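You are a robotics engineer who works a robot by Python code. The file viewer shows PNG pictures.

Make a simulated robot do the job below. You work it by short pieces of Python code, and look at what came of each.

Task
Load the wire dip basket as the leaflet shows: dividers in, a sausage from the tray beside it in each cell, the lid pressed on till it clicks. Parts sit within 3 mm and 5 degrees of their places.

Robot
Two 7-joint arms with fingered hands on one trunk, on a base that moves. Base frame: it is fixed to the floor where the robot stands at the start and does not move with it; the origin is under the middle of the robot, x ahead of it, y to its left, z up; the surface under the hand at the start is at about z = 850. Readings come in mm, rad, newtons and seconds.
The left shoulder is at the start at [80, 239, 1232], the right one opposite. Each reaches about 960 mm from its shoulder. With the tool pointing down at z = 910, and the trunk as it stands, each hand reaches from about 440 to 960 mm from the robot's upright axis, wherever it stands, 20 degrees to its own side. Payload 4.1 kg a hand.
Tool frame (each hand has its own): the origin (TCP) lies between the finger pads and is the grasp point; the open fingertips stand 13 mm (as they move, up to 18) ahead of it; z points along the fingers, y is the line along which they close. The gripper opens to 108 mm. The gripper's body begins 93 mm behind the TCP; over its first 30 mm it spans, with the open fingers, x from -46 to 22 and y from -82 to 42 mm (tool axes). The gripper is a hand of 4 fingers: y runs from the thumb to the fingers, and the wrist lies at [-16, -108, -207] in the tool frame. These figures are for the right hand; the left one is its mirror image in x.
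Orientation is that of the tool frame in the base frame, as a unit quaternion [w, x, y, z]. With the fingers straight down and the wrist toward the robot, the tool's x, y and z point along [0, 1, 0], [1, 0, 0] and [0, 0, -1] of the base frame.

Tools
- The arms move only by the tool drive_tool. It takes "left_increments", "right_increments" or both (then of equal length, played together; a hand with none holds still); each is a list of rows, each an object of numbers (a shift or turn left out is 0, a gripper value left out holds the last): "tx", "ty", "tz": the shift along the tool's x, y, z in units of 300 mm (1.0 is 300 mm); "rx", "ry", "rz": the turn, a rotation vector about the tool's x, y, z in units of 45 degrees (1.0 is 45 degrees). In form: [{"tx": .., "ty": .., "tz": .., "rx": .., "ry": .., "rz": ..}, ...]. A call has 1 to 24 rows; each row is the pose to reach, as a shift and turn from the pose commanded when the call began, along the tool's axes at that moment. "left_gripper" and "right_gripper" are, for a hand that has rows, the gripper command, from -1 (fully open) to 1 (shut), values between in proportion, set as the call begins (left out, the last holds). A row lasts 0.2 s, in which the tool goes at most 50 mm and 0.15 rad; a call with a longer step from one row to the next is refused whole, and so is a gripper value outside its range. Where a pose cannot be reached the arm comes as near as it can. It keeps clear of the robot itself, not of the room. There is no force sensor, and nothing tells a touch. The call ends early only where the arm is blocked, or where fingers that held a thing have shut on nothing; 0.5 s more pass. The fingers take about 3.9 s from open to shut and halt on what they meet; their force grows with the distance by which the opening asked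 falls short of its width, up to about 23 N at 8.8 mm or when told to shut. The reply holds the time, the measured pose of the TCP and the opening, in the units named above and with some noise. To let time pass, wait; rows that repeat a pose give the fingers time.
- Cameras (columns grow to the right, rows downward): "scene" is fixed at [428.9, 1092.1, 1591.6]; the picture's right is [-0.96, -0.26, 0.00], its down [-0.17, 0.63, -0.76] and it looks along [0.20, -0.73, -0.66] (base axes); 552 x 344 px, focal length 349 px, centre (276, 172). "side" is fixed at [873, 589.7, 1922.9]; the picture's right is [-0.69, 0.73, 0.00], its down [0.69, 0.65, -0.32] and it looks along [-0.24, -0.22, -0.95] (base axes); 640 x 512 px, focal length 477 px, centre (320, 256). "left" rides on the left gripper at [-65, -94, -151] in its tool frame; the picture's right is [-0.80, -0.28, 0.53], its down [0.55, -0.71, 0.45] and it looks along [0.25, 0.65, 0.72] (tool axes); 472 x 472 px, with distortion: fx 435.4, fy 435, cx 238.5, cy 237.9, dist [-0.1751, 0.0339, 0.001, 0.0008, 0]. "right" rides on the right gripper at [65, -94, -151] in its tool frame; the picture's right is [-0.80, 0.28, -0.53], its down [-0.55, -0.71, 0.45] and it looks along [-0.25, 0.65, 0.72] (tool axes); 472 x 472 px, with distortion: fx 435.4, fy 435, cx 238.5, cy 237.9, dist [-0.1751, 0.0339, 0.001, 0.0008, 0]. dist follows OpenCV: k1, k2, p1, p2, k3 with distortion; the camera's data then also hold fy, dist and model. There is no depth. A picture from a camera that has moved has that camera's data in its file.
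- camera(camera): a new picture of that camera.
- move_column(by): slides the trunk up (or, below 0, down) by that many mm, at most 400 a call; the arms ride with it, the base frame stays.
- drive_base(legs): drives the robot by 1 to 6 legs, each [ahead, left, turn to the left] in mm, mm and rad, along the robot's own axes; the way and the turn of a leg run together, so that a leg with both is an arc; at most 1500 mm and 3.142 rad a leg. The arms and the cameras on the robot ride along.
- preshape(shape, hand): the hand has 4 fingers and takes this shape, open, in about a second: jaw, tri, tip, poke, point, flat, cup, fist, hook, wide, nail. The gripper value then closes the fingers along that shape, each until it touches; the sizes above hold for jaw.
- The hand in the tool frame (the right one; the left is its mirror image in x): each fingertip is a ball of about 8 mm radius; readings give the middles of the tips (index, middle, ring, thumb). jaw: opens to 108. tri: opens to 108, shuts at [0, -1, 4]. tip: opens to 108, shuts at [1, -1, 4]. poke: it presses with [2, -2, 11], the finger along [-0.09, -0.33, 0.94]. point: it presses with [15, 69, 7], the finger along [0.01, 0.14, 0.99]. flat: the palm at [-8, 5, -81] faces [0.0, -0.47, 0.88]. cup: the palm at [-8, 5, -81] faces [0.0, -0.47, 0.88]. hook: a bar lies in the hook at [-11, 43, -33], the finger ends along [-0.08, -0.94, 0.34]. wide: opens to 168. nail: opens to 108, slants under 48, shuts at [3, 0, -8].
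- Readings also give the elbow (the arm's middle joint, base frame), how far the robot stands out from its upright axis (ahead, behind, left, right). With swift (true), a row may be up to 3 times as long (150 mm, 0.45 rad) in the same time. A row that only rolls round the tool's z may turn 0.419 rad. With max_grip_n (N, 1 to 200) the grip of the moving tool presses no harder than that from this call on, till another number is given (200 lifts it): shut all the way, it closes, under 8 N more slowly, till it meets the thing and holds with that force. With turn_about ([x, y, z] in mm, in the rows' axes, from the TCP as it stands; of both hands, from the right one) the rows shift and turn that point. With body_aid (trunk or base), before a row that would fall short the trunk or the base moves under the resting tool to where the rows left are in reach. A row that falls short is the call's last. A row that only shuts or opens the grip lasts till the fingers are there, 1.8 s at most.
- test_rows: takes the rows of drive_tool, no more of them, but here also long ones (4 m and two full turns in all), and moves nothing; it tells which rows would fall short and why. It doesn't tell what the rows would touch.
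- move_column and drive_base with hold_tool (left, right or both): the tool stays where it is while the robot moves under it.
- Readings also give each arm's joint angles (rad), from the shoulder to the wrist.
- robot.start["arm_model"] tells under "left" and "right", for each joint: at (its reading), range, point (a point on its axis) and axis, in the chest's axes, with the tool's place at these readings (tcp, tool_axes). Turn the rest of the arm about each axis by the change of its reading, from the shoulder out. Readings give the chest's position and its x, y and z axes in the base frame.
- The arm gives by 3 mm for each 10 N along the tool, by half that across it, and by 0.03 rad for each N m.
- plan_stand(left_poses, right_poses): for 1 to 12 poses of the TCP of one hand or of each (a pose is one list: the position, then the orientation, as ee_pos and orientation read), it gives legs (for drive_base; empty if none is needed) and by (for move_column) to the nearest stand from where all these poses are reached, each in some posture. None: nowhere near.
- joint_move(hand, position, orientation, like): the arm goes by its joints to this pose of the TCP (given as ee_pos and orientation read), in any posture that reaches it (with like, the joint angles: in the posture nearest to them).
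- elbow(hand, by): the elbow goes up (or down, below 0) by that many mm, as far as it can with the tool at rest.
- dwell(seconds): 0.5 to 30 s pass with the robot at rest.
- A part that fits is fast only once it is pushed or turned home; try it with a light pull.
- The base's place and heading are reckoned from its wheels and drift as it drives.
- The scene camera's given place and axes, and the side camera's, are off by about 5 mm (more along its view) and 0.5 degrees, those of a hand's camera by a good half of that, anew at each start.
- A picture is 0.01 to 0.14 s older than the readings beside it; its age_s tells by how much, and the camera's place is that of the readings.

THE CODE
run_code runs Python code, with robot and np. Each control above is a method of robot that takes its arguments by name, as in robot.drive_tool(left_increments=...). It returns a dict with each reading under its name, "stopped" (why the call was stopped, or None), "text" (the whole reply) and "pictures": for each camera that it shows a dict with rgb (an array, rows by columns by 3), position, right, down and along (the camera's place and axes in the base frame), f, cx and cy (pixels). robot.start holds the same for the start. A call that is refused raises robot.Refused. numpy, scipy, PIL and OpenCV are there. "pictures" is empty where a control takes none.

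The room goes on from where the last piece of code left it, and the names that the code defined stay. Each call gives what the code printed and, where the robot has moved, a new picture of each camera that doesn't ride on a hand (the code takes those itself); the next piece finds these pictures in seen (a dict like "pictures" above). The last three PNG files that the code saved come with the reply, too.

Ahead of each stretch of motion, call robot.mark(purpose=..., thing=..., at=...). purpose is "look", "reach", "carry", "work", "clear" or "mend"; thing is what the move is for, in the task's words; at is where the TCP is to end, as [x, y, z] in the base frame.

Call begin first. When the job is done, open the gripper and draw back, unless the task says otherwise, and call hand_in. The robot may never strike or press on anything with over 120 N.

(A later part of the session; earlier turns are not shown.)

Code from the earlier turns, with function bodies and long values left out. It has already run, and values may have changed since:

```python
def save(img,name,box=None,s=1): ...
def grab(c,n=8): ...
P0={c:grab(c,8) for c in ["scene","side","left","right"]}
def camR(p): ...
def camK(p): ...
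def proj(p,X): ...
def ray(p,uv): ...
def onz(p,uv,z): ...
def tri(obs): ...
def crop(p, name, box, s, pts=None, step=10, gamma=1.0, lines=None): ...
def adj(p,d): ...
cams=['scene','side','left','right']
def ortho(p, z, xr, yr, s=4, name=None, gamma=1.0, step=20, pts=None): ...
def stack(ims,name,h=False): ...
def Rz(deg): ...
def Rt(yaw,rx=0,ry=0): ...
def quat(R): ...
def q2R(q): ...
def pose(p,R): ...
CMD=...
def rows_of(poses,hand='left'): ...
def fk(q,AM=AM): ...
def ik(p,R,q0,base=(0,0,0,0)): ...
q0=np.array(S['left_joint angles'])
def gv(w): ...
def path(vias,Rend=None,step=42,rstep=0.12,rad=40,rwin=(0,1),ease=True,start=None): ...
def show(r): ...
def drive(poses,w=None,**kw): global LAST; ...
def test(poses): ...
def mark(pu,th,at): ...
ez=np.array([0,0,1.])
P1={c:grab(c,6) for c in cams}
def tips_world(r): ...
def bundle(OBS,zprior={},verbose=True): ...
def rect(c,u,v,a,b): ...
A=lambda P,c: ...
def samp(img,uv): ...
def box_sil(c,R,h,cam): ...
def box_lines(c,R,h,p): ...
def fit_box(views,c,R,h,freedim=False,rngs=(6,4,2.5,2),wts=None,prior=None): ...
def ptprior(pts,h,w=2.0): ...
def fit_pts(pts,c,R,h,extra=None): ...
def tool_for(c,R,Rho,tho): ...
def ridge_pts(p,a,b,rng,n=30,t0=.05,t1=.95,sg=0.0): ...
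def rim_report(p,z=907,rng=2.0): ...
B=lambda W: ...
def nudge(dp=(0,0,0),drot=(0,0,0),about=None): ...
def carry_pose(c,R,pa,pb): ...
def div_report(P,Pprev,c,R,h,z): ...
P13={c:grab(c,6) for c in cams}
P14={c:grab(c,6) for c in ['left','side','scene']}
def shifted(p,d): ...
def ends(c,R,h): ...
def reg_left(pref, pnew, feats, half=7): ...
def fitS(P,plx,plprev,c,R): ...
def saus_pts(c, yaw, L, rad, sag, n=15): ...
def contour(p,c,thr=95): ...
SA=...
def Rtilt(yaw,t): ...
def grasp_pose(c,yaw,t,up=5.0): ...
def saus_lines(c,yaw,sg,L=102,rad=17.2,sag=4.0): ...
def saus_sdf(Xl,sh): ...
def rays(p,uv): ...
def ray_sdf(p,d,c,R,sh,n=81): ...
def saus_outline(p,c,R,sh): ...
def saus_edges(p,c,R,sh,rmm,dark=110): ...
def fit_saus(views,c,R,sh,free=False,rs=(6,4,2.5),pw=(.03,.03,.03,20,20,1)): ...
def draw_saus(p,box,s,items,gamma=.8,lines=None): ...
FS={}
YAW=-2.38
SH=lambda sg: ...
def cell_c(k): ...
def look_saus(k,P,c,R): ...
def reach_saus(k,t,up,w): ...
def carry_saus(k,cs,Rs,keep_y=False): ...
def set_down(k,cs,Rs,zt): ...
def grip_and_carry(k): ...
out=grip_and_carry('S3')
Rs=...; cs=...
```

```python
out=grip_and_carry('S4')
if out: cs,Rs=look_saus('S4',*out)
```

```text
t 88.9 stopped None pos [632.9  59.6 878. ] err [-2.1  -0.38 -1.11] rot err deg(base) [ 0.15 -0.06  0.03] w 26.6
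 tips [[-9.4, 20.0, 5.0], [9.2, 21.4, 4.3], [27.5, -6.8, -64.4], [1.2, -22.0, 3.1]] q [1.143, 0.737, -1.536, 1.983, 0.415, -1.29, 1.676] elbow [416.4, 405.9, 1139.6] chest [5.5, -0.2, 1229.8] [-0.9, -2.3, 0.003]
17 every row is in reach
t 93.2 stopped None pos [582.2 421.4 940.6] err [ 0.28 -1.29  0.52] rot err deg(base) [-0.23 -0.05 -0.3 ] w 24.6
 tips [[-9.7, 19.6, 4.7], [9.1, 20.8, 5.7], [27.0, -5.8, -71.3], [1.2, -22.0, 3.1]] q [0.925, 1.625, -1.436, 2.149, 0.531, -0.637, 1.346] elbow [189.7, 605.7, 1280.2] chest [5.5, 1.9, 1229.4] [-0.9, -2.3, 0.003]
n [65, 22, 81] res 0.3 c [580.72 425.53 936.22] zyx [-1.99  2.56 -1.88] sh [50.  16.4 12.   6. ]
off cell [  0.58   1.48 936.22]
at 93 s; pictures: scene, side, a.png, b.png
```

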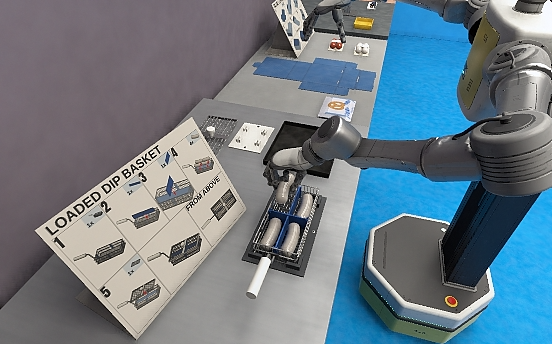

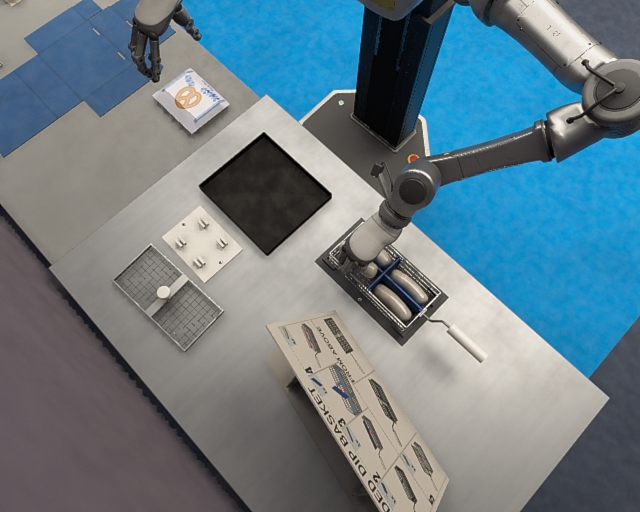

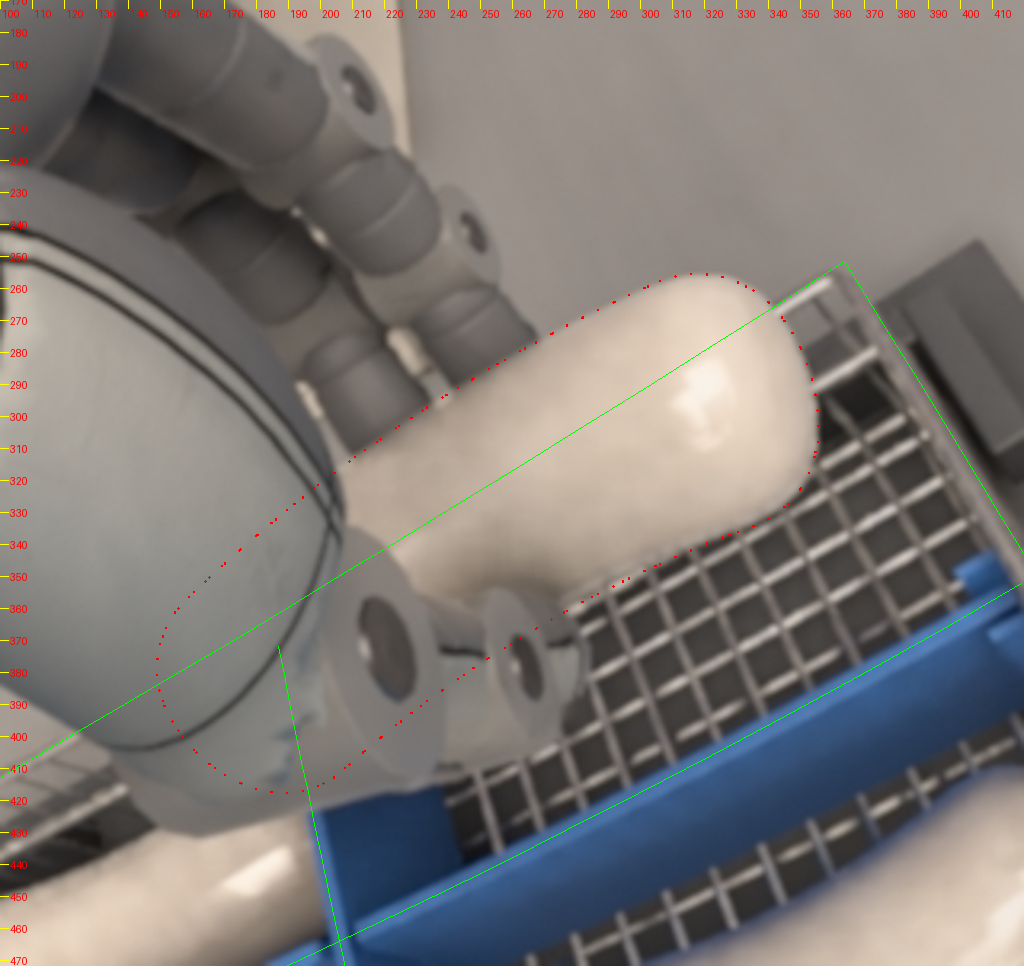

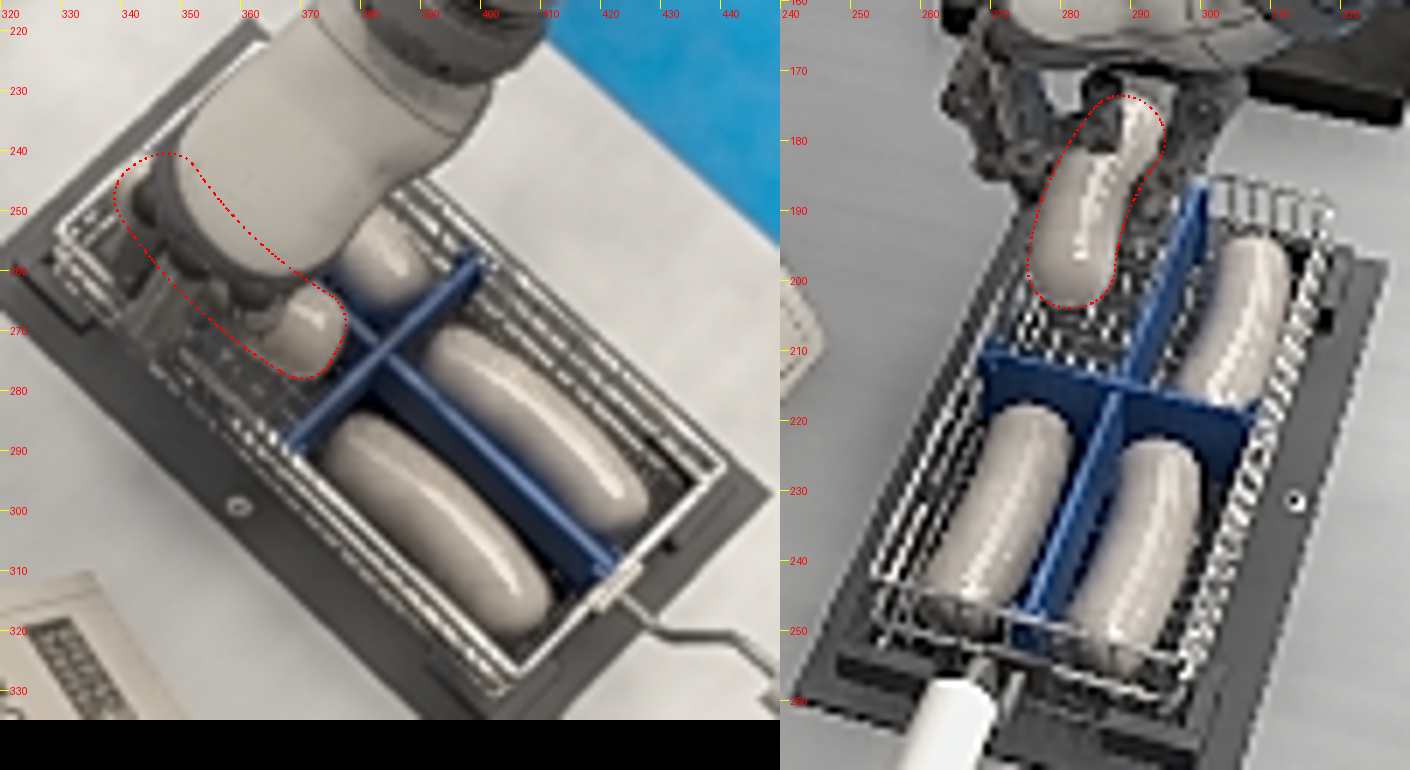

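```python
set_down('S4',cs,Rs,916.0)
stack([crop(A(P13,'scene'),None,(185,105,250,165),10,gamma=.9),crop(A(P0,'right'),None,(30,55,100,130),8,gamma=1.1),crop(A(P0,'left'),None,(385,25,450,95),8,gamma=.9)],'c.png',True)
```

```text
t 94.5 stopped None pos [580.7 420.2 922.5] err [-0.57 -1.03  3.15] rot err deg(base) [-0.23 -0.05  0.01] w 24.6
 tips [[-9.7, 19.6, 4.7], [9.1, 20.8, 5.7], [27.0, -5.8, -71.3], [1.2, -22.0, 3.1]] q [0.873, 1.595, -1.428, 2.122, 0.461, -0.625, 1.388] elbow [189.7, 602.9, 1261.1] chest [5.6, 1.9, 1229.4] [-0.9, -2.3, 0.003]
[[ 50.51 -72.36 919.24]
 [ 51.88 -53.57 918.25]
 [ 19.99 -35.2  993.1 ]
 [  8.96 -61.25 917.85]]
t 96.0 stopped None pos [580.8 421.4 921.5] err [-0.47  0.17  2.15] rot err deg(base) [-0.23 -0.05  0.01] w 43.0
 tips [[-10.8, 29.5, 4.1], [9.0, 30.0, 5.1], [26.3, -8.5, -59.7], [3.8, -30.9, 2.8]] q [0.874, 1.595, -1.429, 2.121, 0.463, -0.623, 1.386] elbow [193.4, 603.3, 1266.2] chest [5.4, 1.8, 1229.4] [-0.9, -2.3, 0.003]
at 96 s; pictures: scene, side, a.png, b.png, c.png
```

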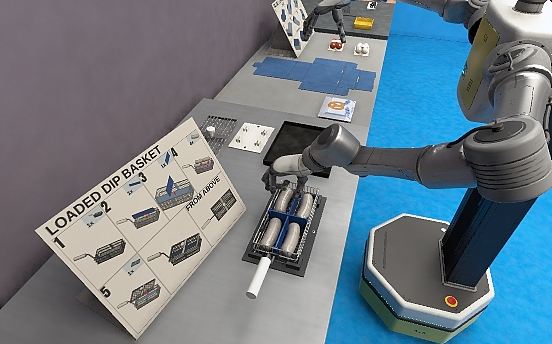

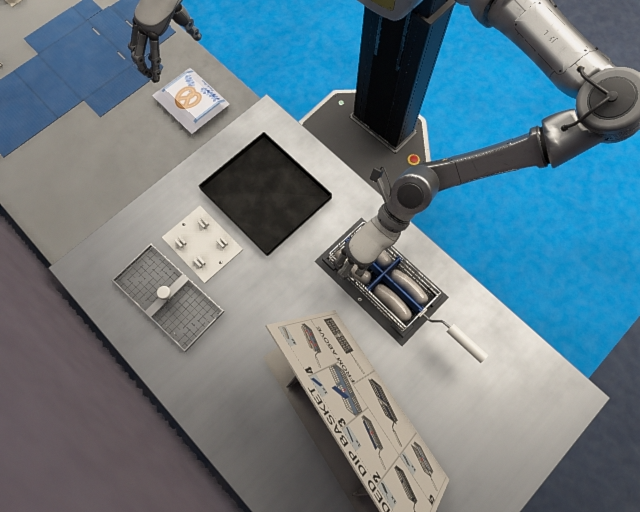

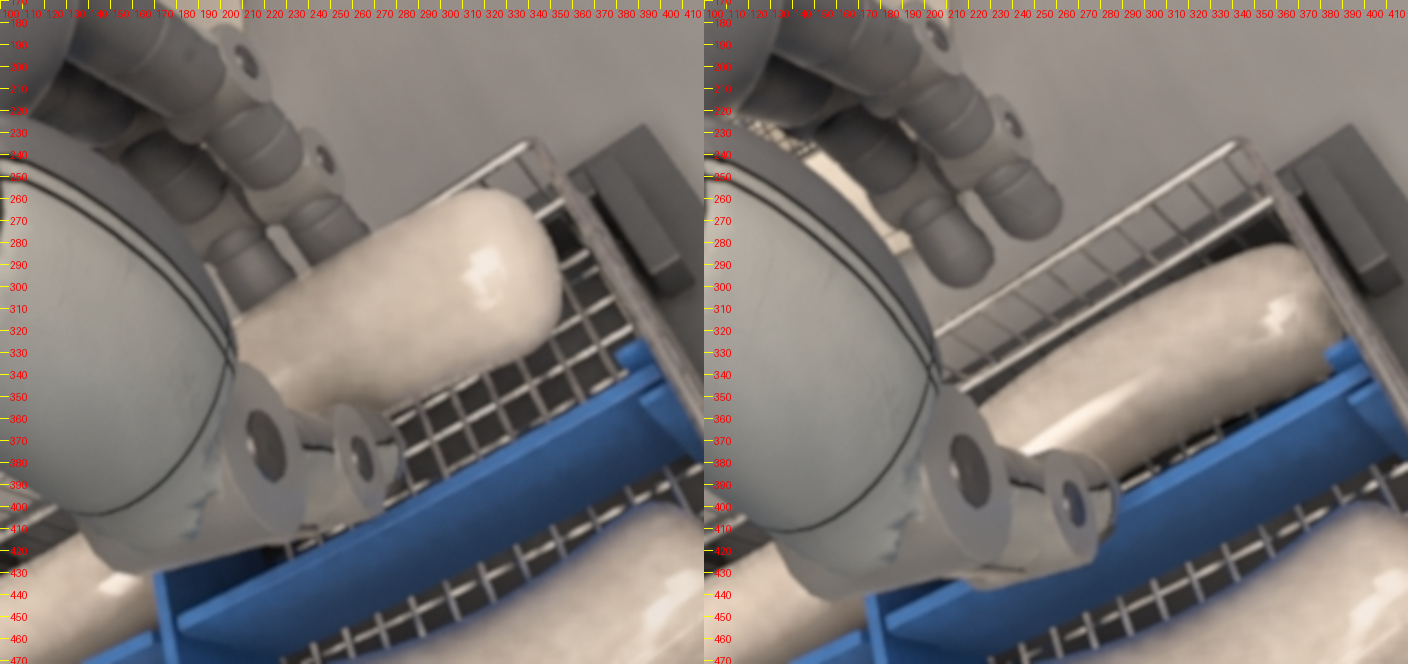

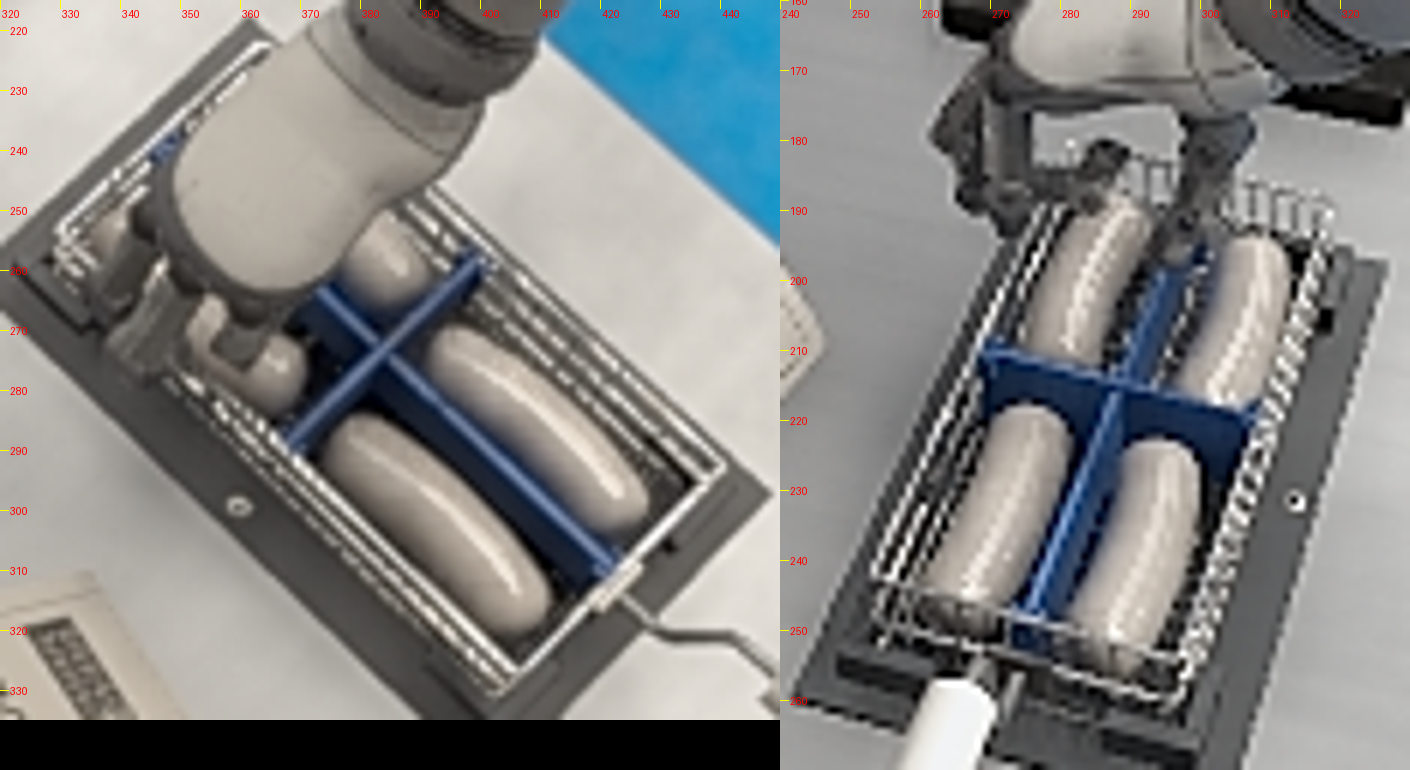

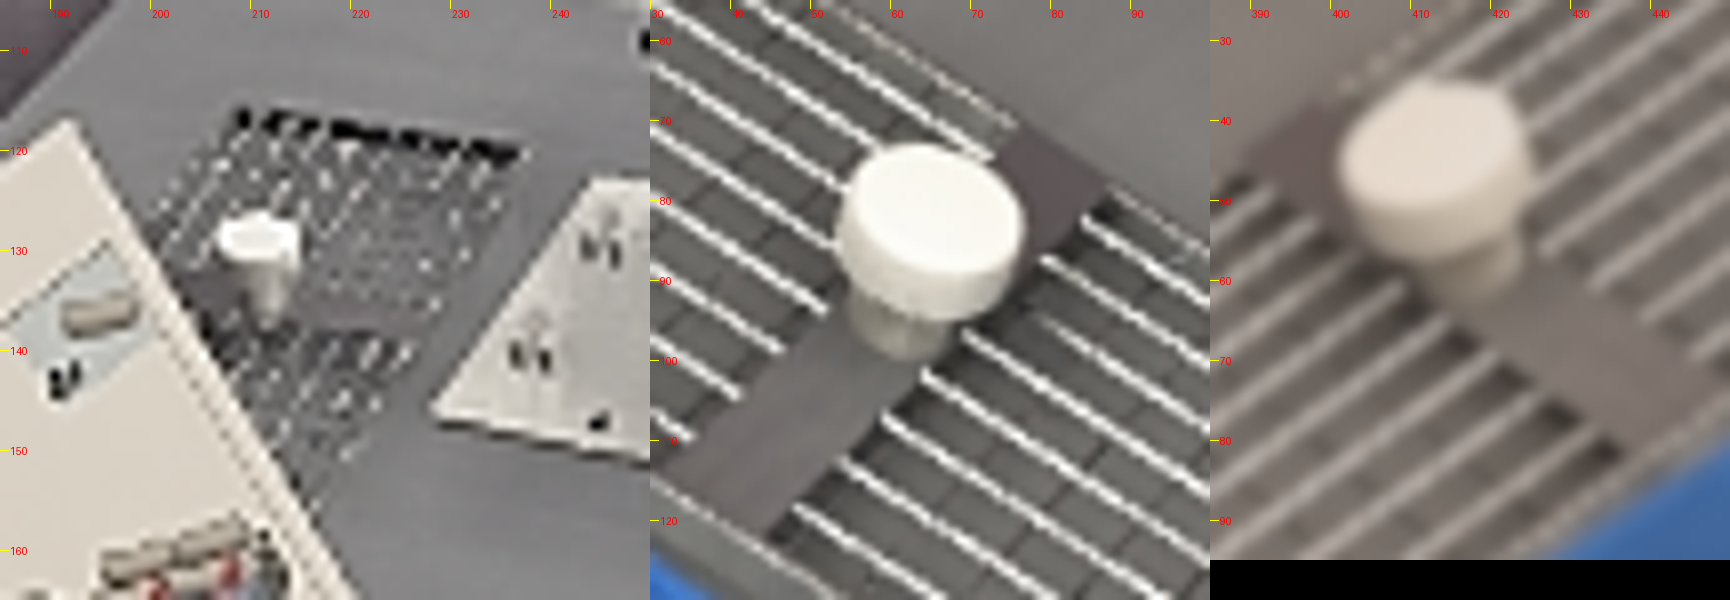

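```python
es,_=tri([(A(P1,'side'),(414,160)),(A(P1,'scene'),(451,301))]);print('button',es)
for uv in [(364,266),(371,229),(416,324),(462,326),(494,291)]: print(uv,onz(A(P1,'scene'),uv,es[2]-12))
for uv in [(358,290),(366,238)]: print('low',uv,onz(A(P1,'scene'),uv,30))
print('table edge',onz(A(P1,'scene'),(327,343),851),onz(A(P1,'scene'),(368,127),851))
stack([ortho(A(P1,'left'),861,(845,995),(20,290),4,gamma=.8,step=10),ortho(A(P0,'right'),861,(845,995),(20,290),4,gamma=.8,step=10)],'a.png')
stack([ortho(A(P14,'side'),861,(845,995),(20,290),4,gamma=.8,step=10),ortho(A(P0,'left'),861,(845,995),(20,290),4,gamma=.8,step=10)],'b.png')
stack([ortho(A(P_,c_),889.4,(890,950),(125,185),6,step=10) for P_,c_ in [(P14,'side'),(P0,'left'),(P0,'right'),(P14,'scene')]],'c.png',True)
for base in [(40,0,0,0),(50,0,0,0),(60,0,0,0),(0,0,-100,0)]:
    for n,p,R in [('lid',(919,153,888),Rt(2)),('bask',(553,484,935),Rt(-2))]:
        q,e,el=ik(p,R,q0,base); print(base,n,q,round(e,1))
```

```text
button [-80.39 197.02 264.68]
(364, 266) [274.26 116.67 252.68]
(371, 229) [ 258.68 -108.01  252.68]
(416, 324) [ 56.46 328.47 252.68]
(462, 326) [-116.32  288.02  252.68]
(494, 291) [-265.1    91.13  252.68]
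low (358, 290) [266.09 101.64  30.  ]
low (366, 238) [ 253.51 -234.05   30.  ]
table edge [400.21 761.6  851.  ] [378.47 -74.69 851.  ]
(40, 0, 0, 0) lid [ 1.19  0.41 -1.13  0.85  0.8  -0.94  0.85] 0.0
(40, 0, 0, 0) bask [ 0.1   1.69 -0.57  2.18  0.78 -0.65  1.01] 0.0
(50, 0, 0, 0) lid [ 1.17  0.45 -1.13  0.94  0.77 -0.97  0.9 ] 0.0
(50, 0, 0, 0) bask [ 0.07  1.73 -0.6   2.2   0.73 -0.6   1.07] 0.0
(60, 0, 0, 0) lid [ 1.16  0.48 -1.14  1.01  0.75 -0.99  0.94] 0.0
(60, 0, 0, 0) bask [ 0.06  1.77 -0.62  2.22  0.67 -0.56  1.14] 0.0
(0, 0, -100, 0) lid [ 1.45  0.34 -1.29  0.55  1.16 -0.92  0.65] 0.0
(0, 0, -100, 0) bask [ 0.2   1.65 -0.29  2.14  1.16 -0.92  0.75] 0.0
at 96 s; pictures: a.png, b.png, c.png
```

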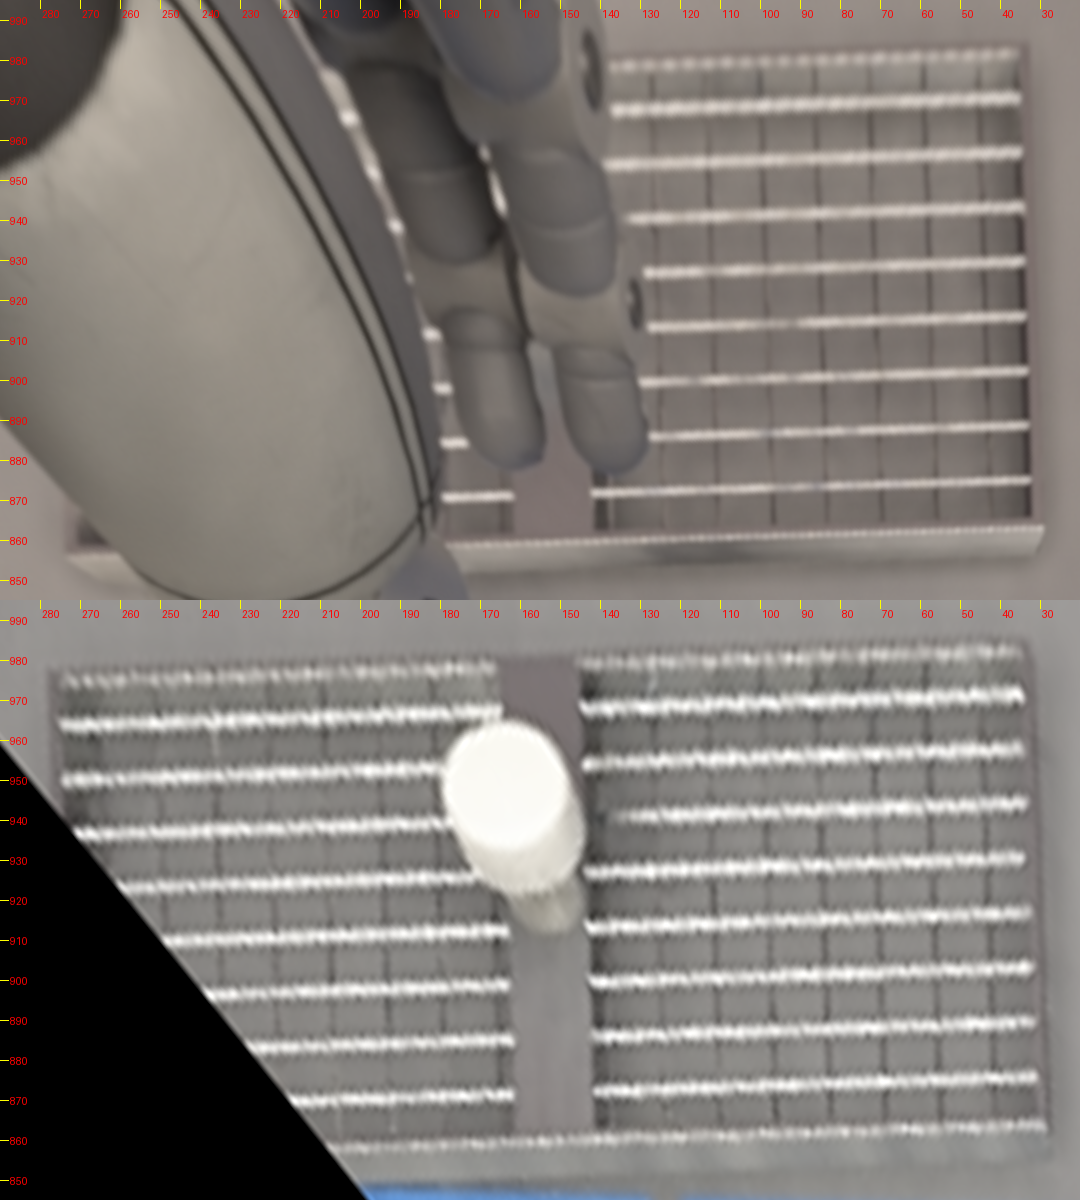

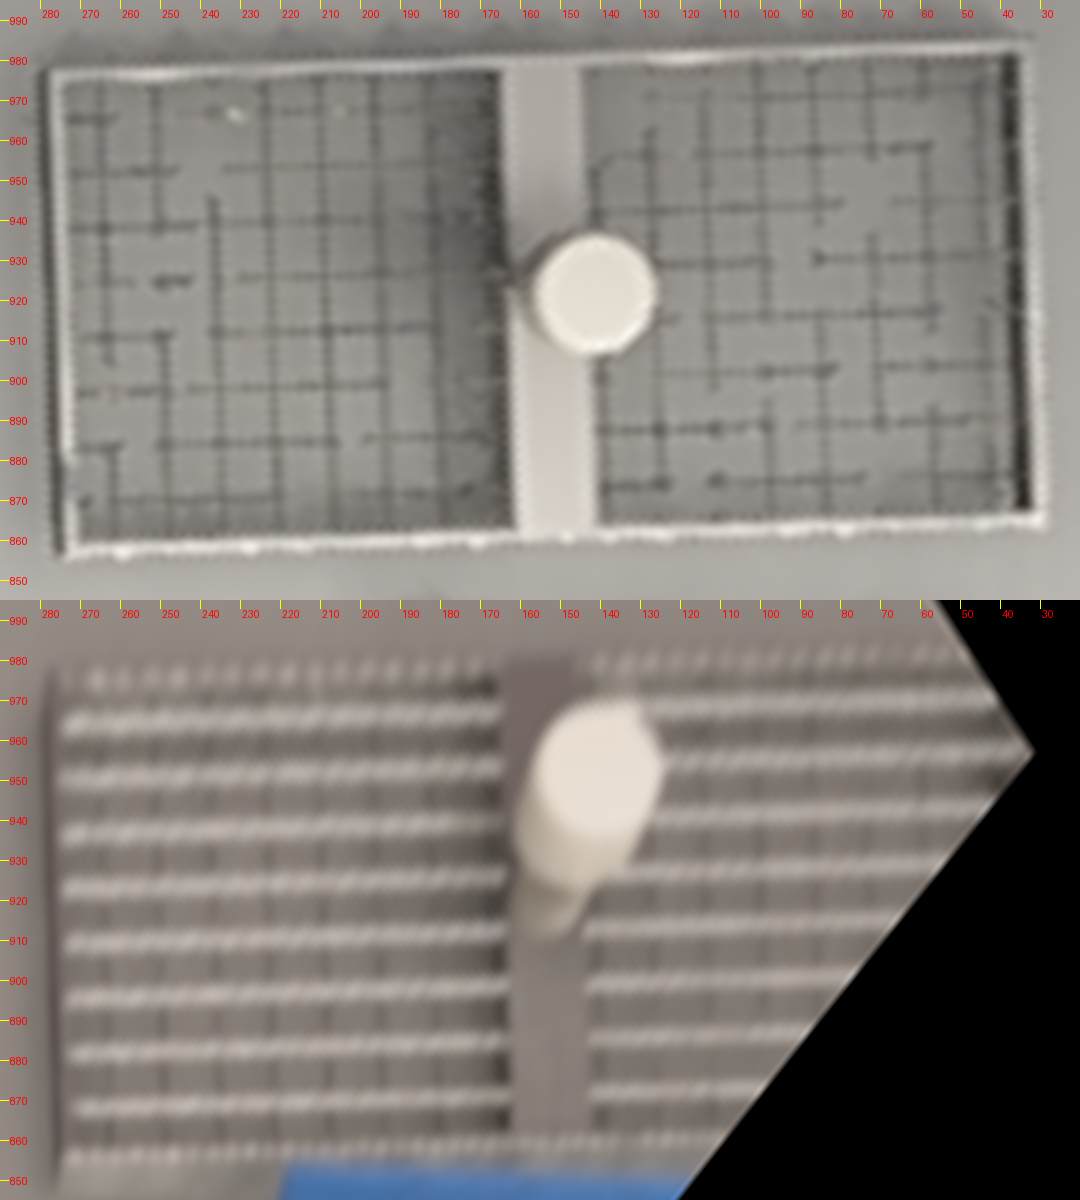

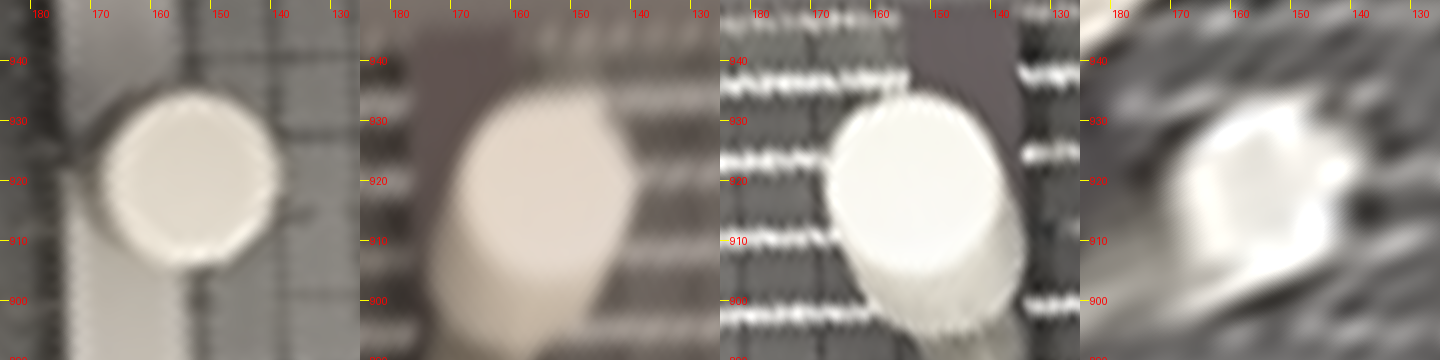

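```python
Kc=np.array([920.0,153.4,0]);LY=1.45
gK=Kc+np.array([-0.7,-0.3,888.0])
mark('reach','lid',gK)
p=CMD['left'][0]
ps=path([p+ez*42,[660,255,968],gK+[-50,0,48]],Rt(LY),rad=[(30,50),100],step=42,rwin=(0.08,0.9))
if test(ps):
    r=drive(ps); b0=np.array(r['robot x, y, heading'])
    r=robot.drive_base(legs=[[50,0,0]]);LAST=r
    b1=np.array(r['robot x, y, heading']);dR=Rz(np.degrees(b1[2]-b0[2]))
    p,R=CMD['left'];CMD['left']=(dR@(p-np.r_[b0[:2],0])+np.r_[b1[:2],0],dR@R)
    show(r);R20=r
P20={c:grab(c,6) for c in cams}
def circ(c,R,r,n=16): 
    Q=[c+R@np.array([np.cos(a),np.sin(a),0])*r for a in np.linspace(0,2*np.pi,n+1)];return list(zip(Q,Q[1:]))
def lid_lines(c,R): return rect(c,R[:,0],R[:,1],60.4,122.4)+rect(c-R[:,2]*9,R[:,0],R[:,1],60.4,122.4)+circ(c+R[:,2]*28.4,R,14.2)+circ(c+R[:,2]*18.4,R,14.2)+rect(c,R[:,0],R[:,1],60.4,10)
crop(A(P20,'left'),'a.png',(60,60,472,472),2.8,lines=lid_lines(Kc+ez*861,Rz(LY)),gamma=.8)
stack([crop(A(P20,'scene'),None,(180,60,270,160),8,pts=tips_world(r),gamma=.8),crop(A(P20,'right'),None,(0,20,130,180),5,pts=tips_world(r),lines=lid_lines(Kc+ez*861,Rz(LY)),gamma=.8)],'b.png',True)
ortho(A(P20,'side'),903,(480,630),(340,630),4,'c.png',gamma=.7)
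rim_report(A(P20,'side'),907,1.6)
```

```text
14 every row is in reach
t 99.9 stopped None pos [867.4 150.6 939.1] err [-1.9 -2.5  3.1] rot err deg(base) [ 0.16 -0.16 -0.32] w 43.3
 tips [[-10.8, 29.5, 4.1], [9.0, 30.0, 5.1], [26.7, -7.2, -59.4], [3.8, -30.9, 2.8]] q [1.361, 0.592, -1.456, 1.108, 0.997, -0.913, 1.065] elbow [457.9, 334.5, 1201.3] chest [5.9, -0.1, 1229.9] [-0.9, -2.3, 0.003]
t 101.6 stopped None pos [917.3 150.8 940.5] err [-4.35 -3.93  4.5 ] rot err deg(base) [ 0.16 -0.16 -0.26] w 43.3
 tips [[-10.8, 29.5, 4.1], [9.0, 30.0, 5.1], [26.7, -7.2, -59.4], [3.8, -30.9, 2.8]] q [1.361, 0.593, -1.456, 1.112, 0.997, -0.915, 1.068] elbow [511.0, 334.5, 1201.2] chest [54.9, 0.4, 1229.7] [51.3, 0.2, 0.002]
   -y 26 median -117.91 at0 -117.91 slope deg 0.03 span -50.0 39.0
   far 30 median 55.85 at0 55.86 slope deg 0.02 span -105.0 105.0
   +y 29 median 116.85 at0 116.85 slope deg -0.05 span -50.0 50.0
   near 27 median -55.02 at0 -55.02 slope deg 0.01 span -98.0 105.0
at 102 s; pictures: scene, side, a.png, b.png, c.png
```

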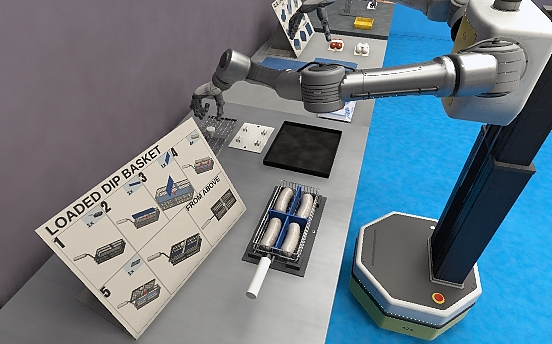

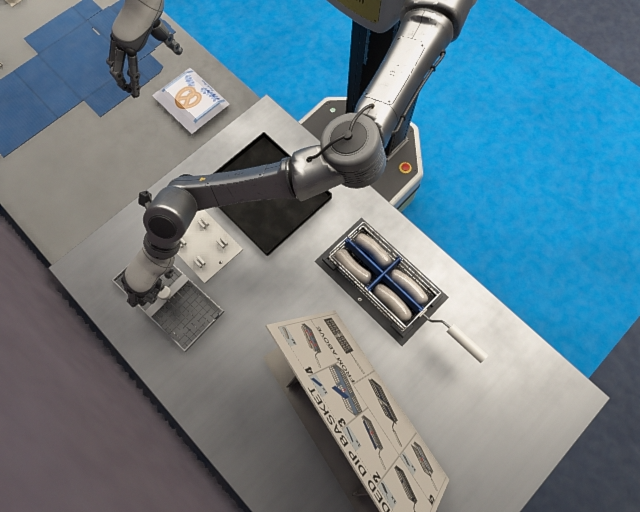

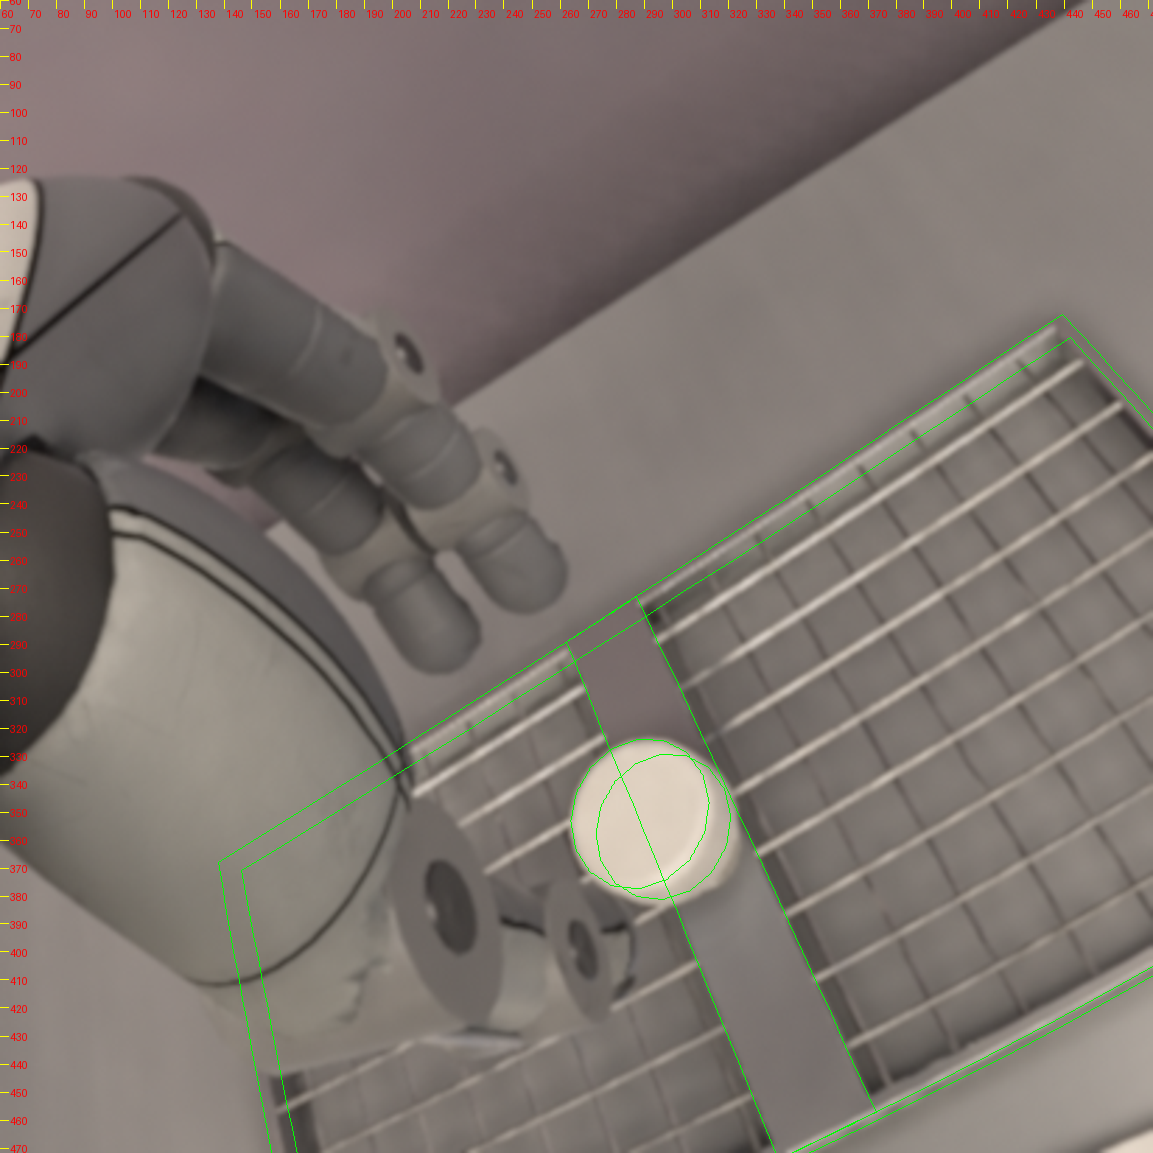

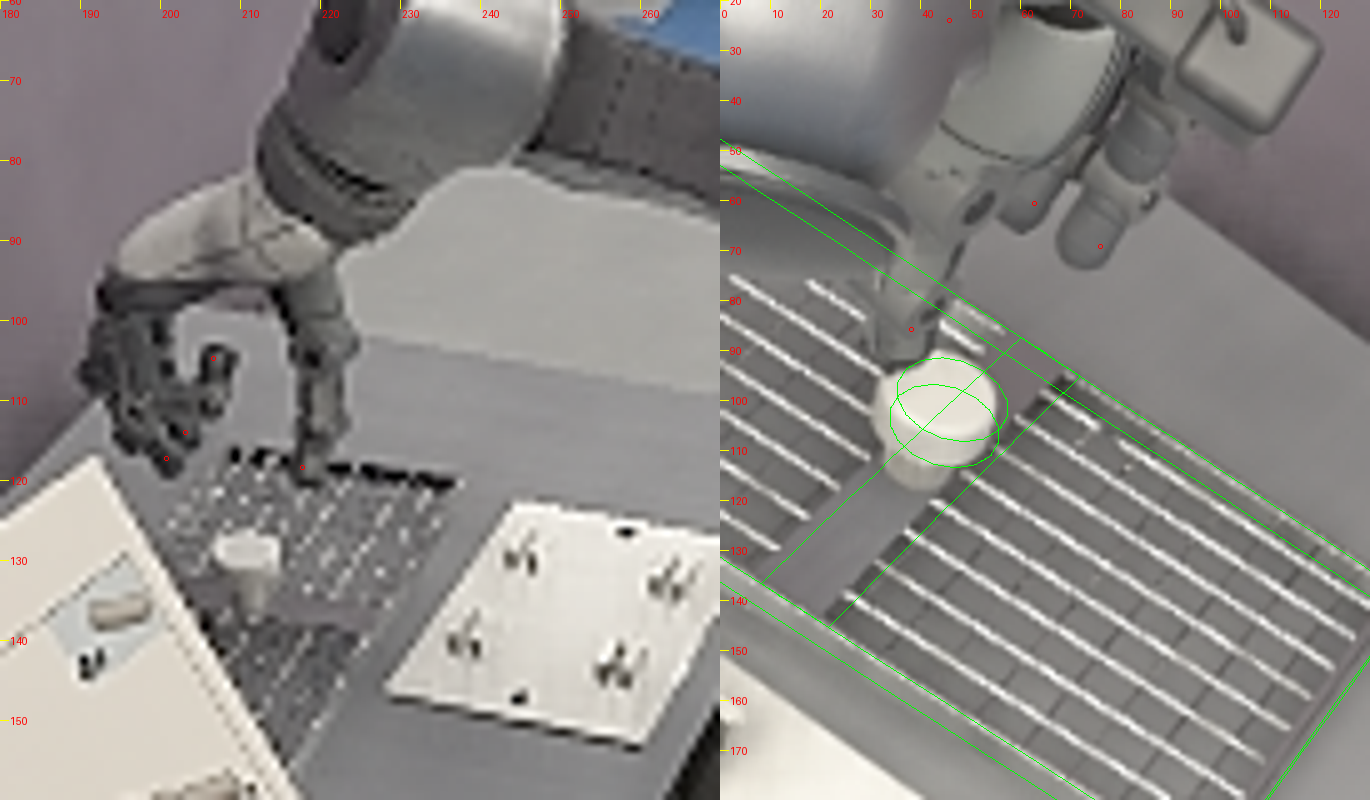

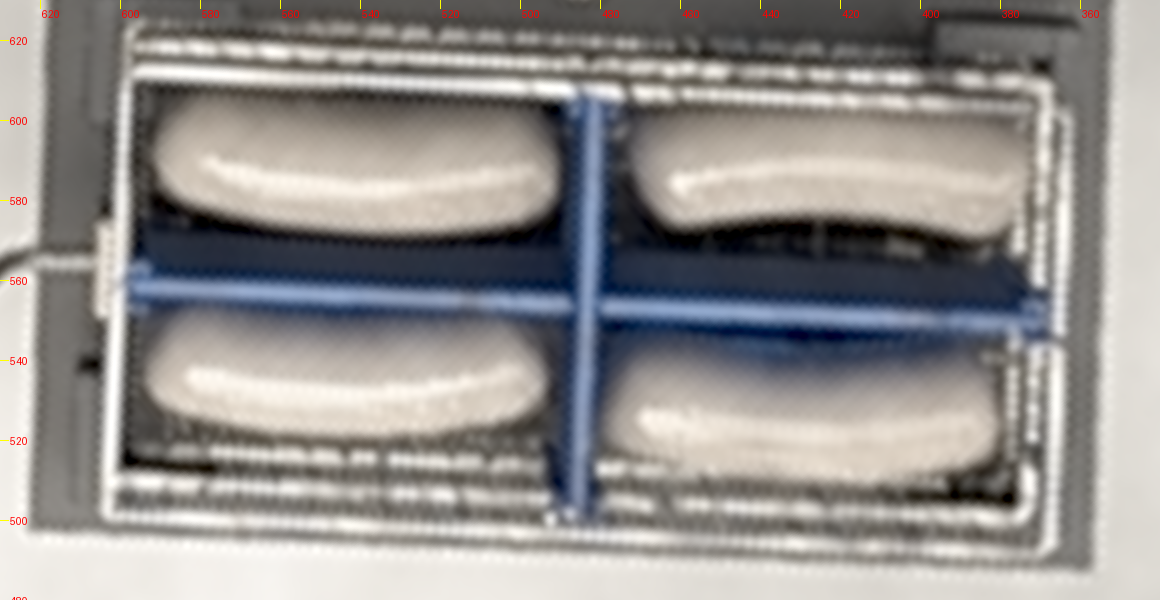

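```python
for k in SA:
    c,R,_=fit_saus([A(P20,'side'),A(P20,'scene')],cell_c(k)+ez*876,Rz(YAW),SH(SA[k][3]),rs=(6,4,3),pw=(.1,.1,.1,3,3,3))
CMD['left']=(np.array(R20['left_ee_pos'])+[0.5,0.5,-1.0],CMD['left'][1])
r=drive(path([gK+ez*20+[0.5,0.5,-1],gK+[0.5,0.5,-1.0]],Rt(LY+0.2),step=16,rad=15));R21=r
P21={c:grab(c,6) for c in cams}
crop(A(P21,'left'),'a.png',(60,60,472,472),2.8,lines=lid_lines(Kc+ez*861,Rz(LY)),pts=tips_world(r),gamma=.8)
stack([crop(A(P21,'scene'),None,(180,80,250,160),10,pts=tips_world(r),gamma=.8),crop(A(P21,'right'),None,(0,50,100,160),7,gamma=.8)],'b.png',True)
print(tips_world(r))
```

```text
n [57, 103] res 0.19 c [528.95 542.86 874.84] zyx [-1.68 -0.42 -0.15] sh [50.  16.4 12.  -6. ]
n [94, 68] res 0.2 c [582.   539.35 877.91] zyx [-2.9  20.7   2.55] sh [50.  16.4 12.  -6. ]
n [52, 56] res 0.52 c [516.59 425.99 875.09] zyx [ -2.55 -28.68   4.2 ] sh [50.  16.4 12.  -6. ]
n [81, 63] res 0.19 c [585.94 418.15 875.85] zyx [-2.7  -2.15  0.96] sh [50.  16.4 12.   6. ]
t 102.8 stopped None pos [920.3 154.3 888.9] err [0.5 0.7 1.9] rot err deg(base) [ 0.16 -0.16 -0.52] w 43.3
 tips [[-10.8, 29.5, 4.1], [9.0, 30.0, 5.1], [26.7, -7.2, -59.4], [3.8, -30.9, 2.8]] q [1.293, 0.538, -1.463, 1.018, 0.951, -0.843, 1.058] elbow [509.6, 320.3, 1168.3] chest [55.0, 0.3, 1229.7] [51.1, 0.2, 0.002]
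[[950.02 144.1  884.85]
 [950.13 163.91 883.91]
 [912.41 180.68 948.35]
 [889.34 157.5  886.02]]
at 103 s; pictures: scene, side, a.png, b.png
```

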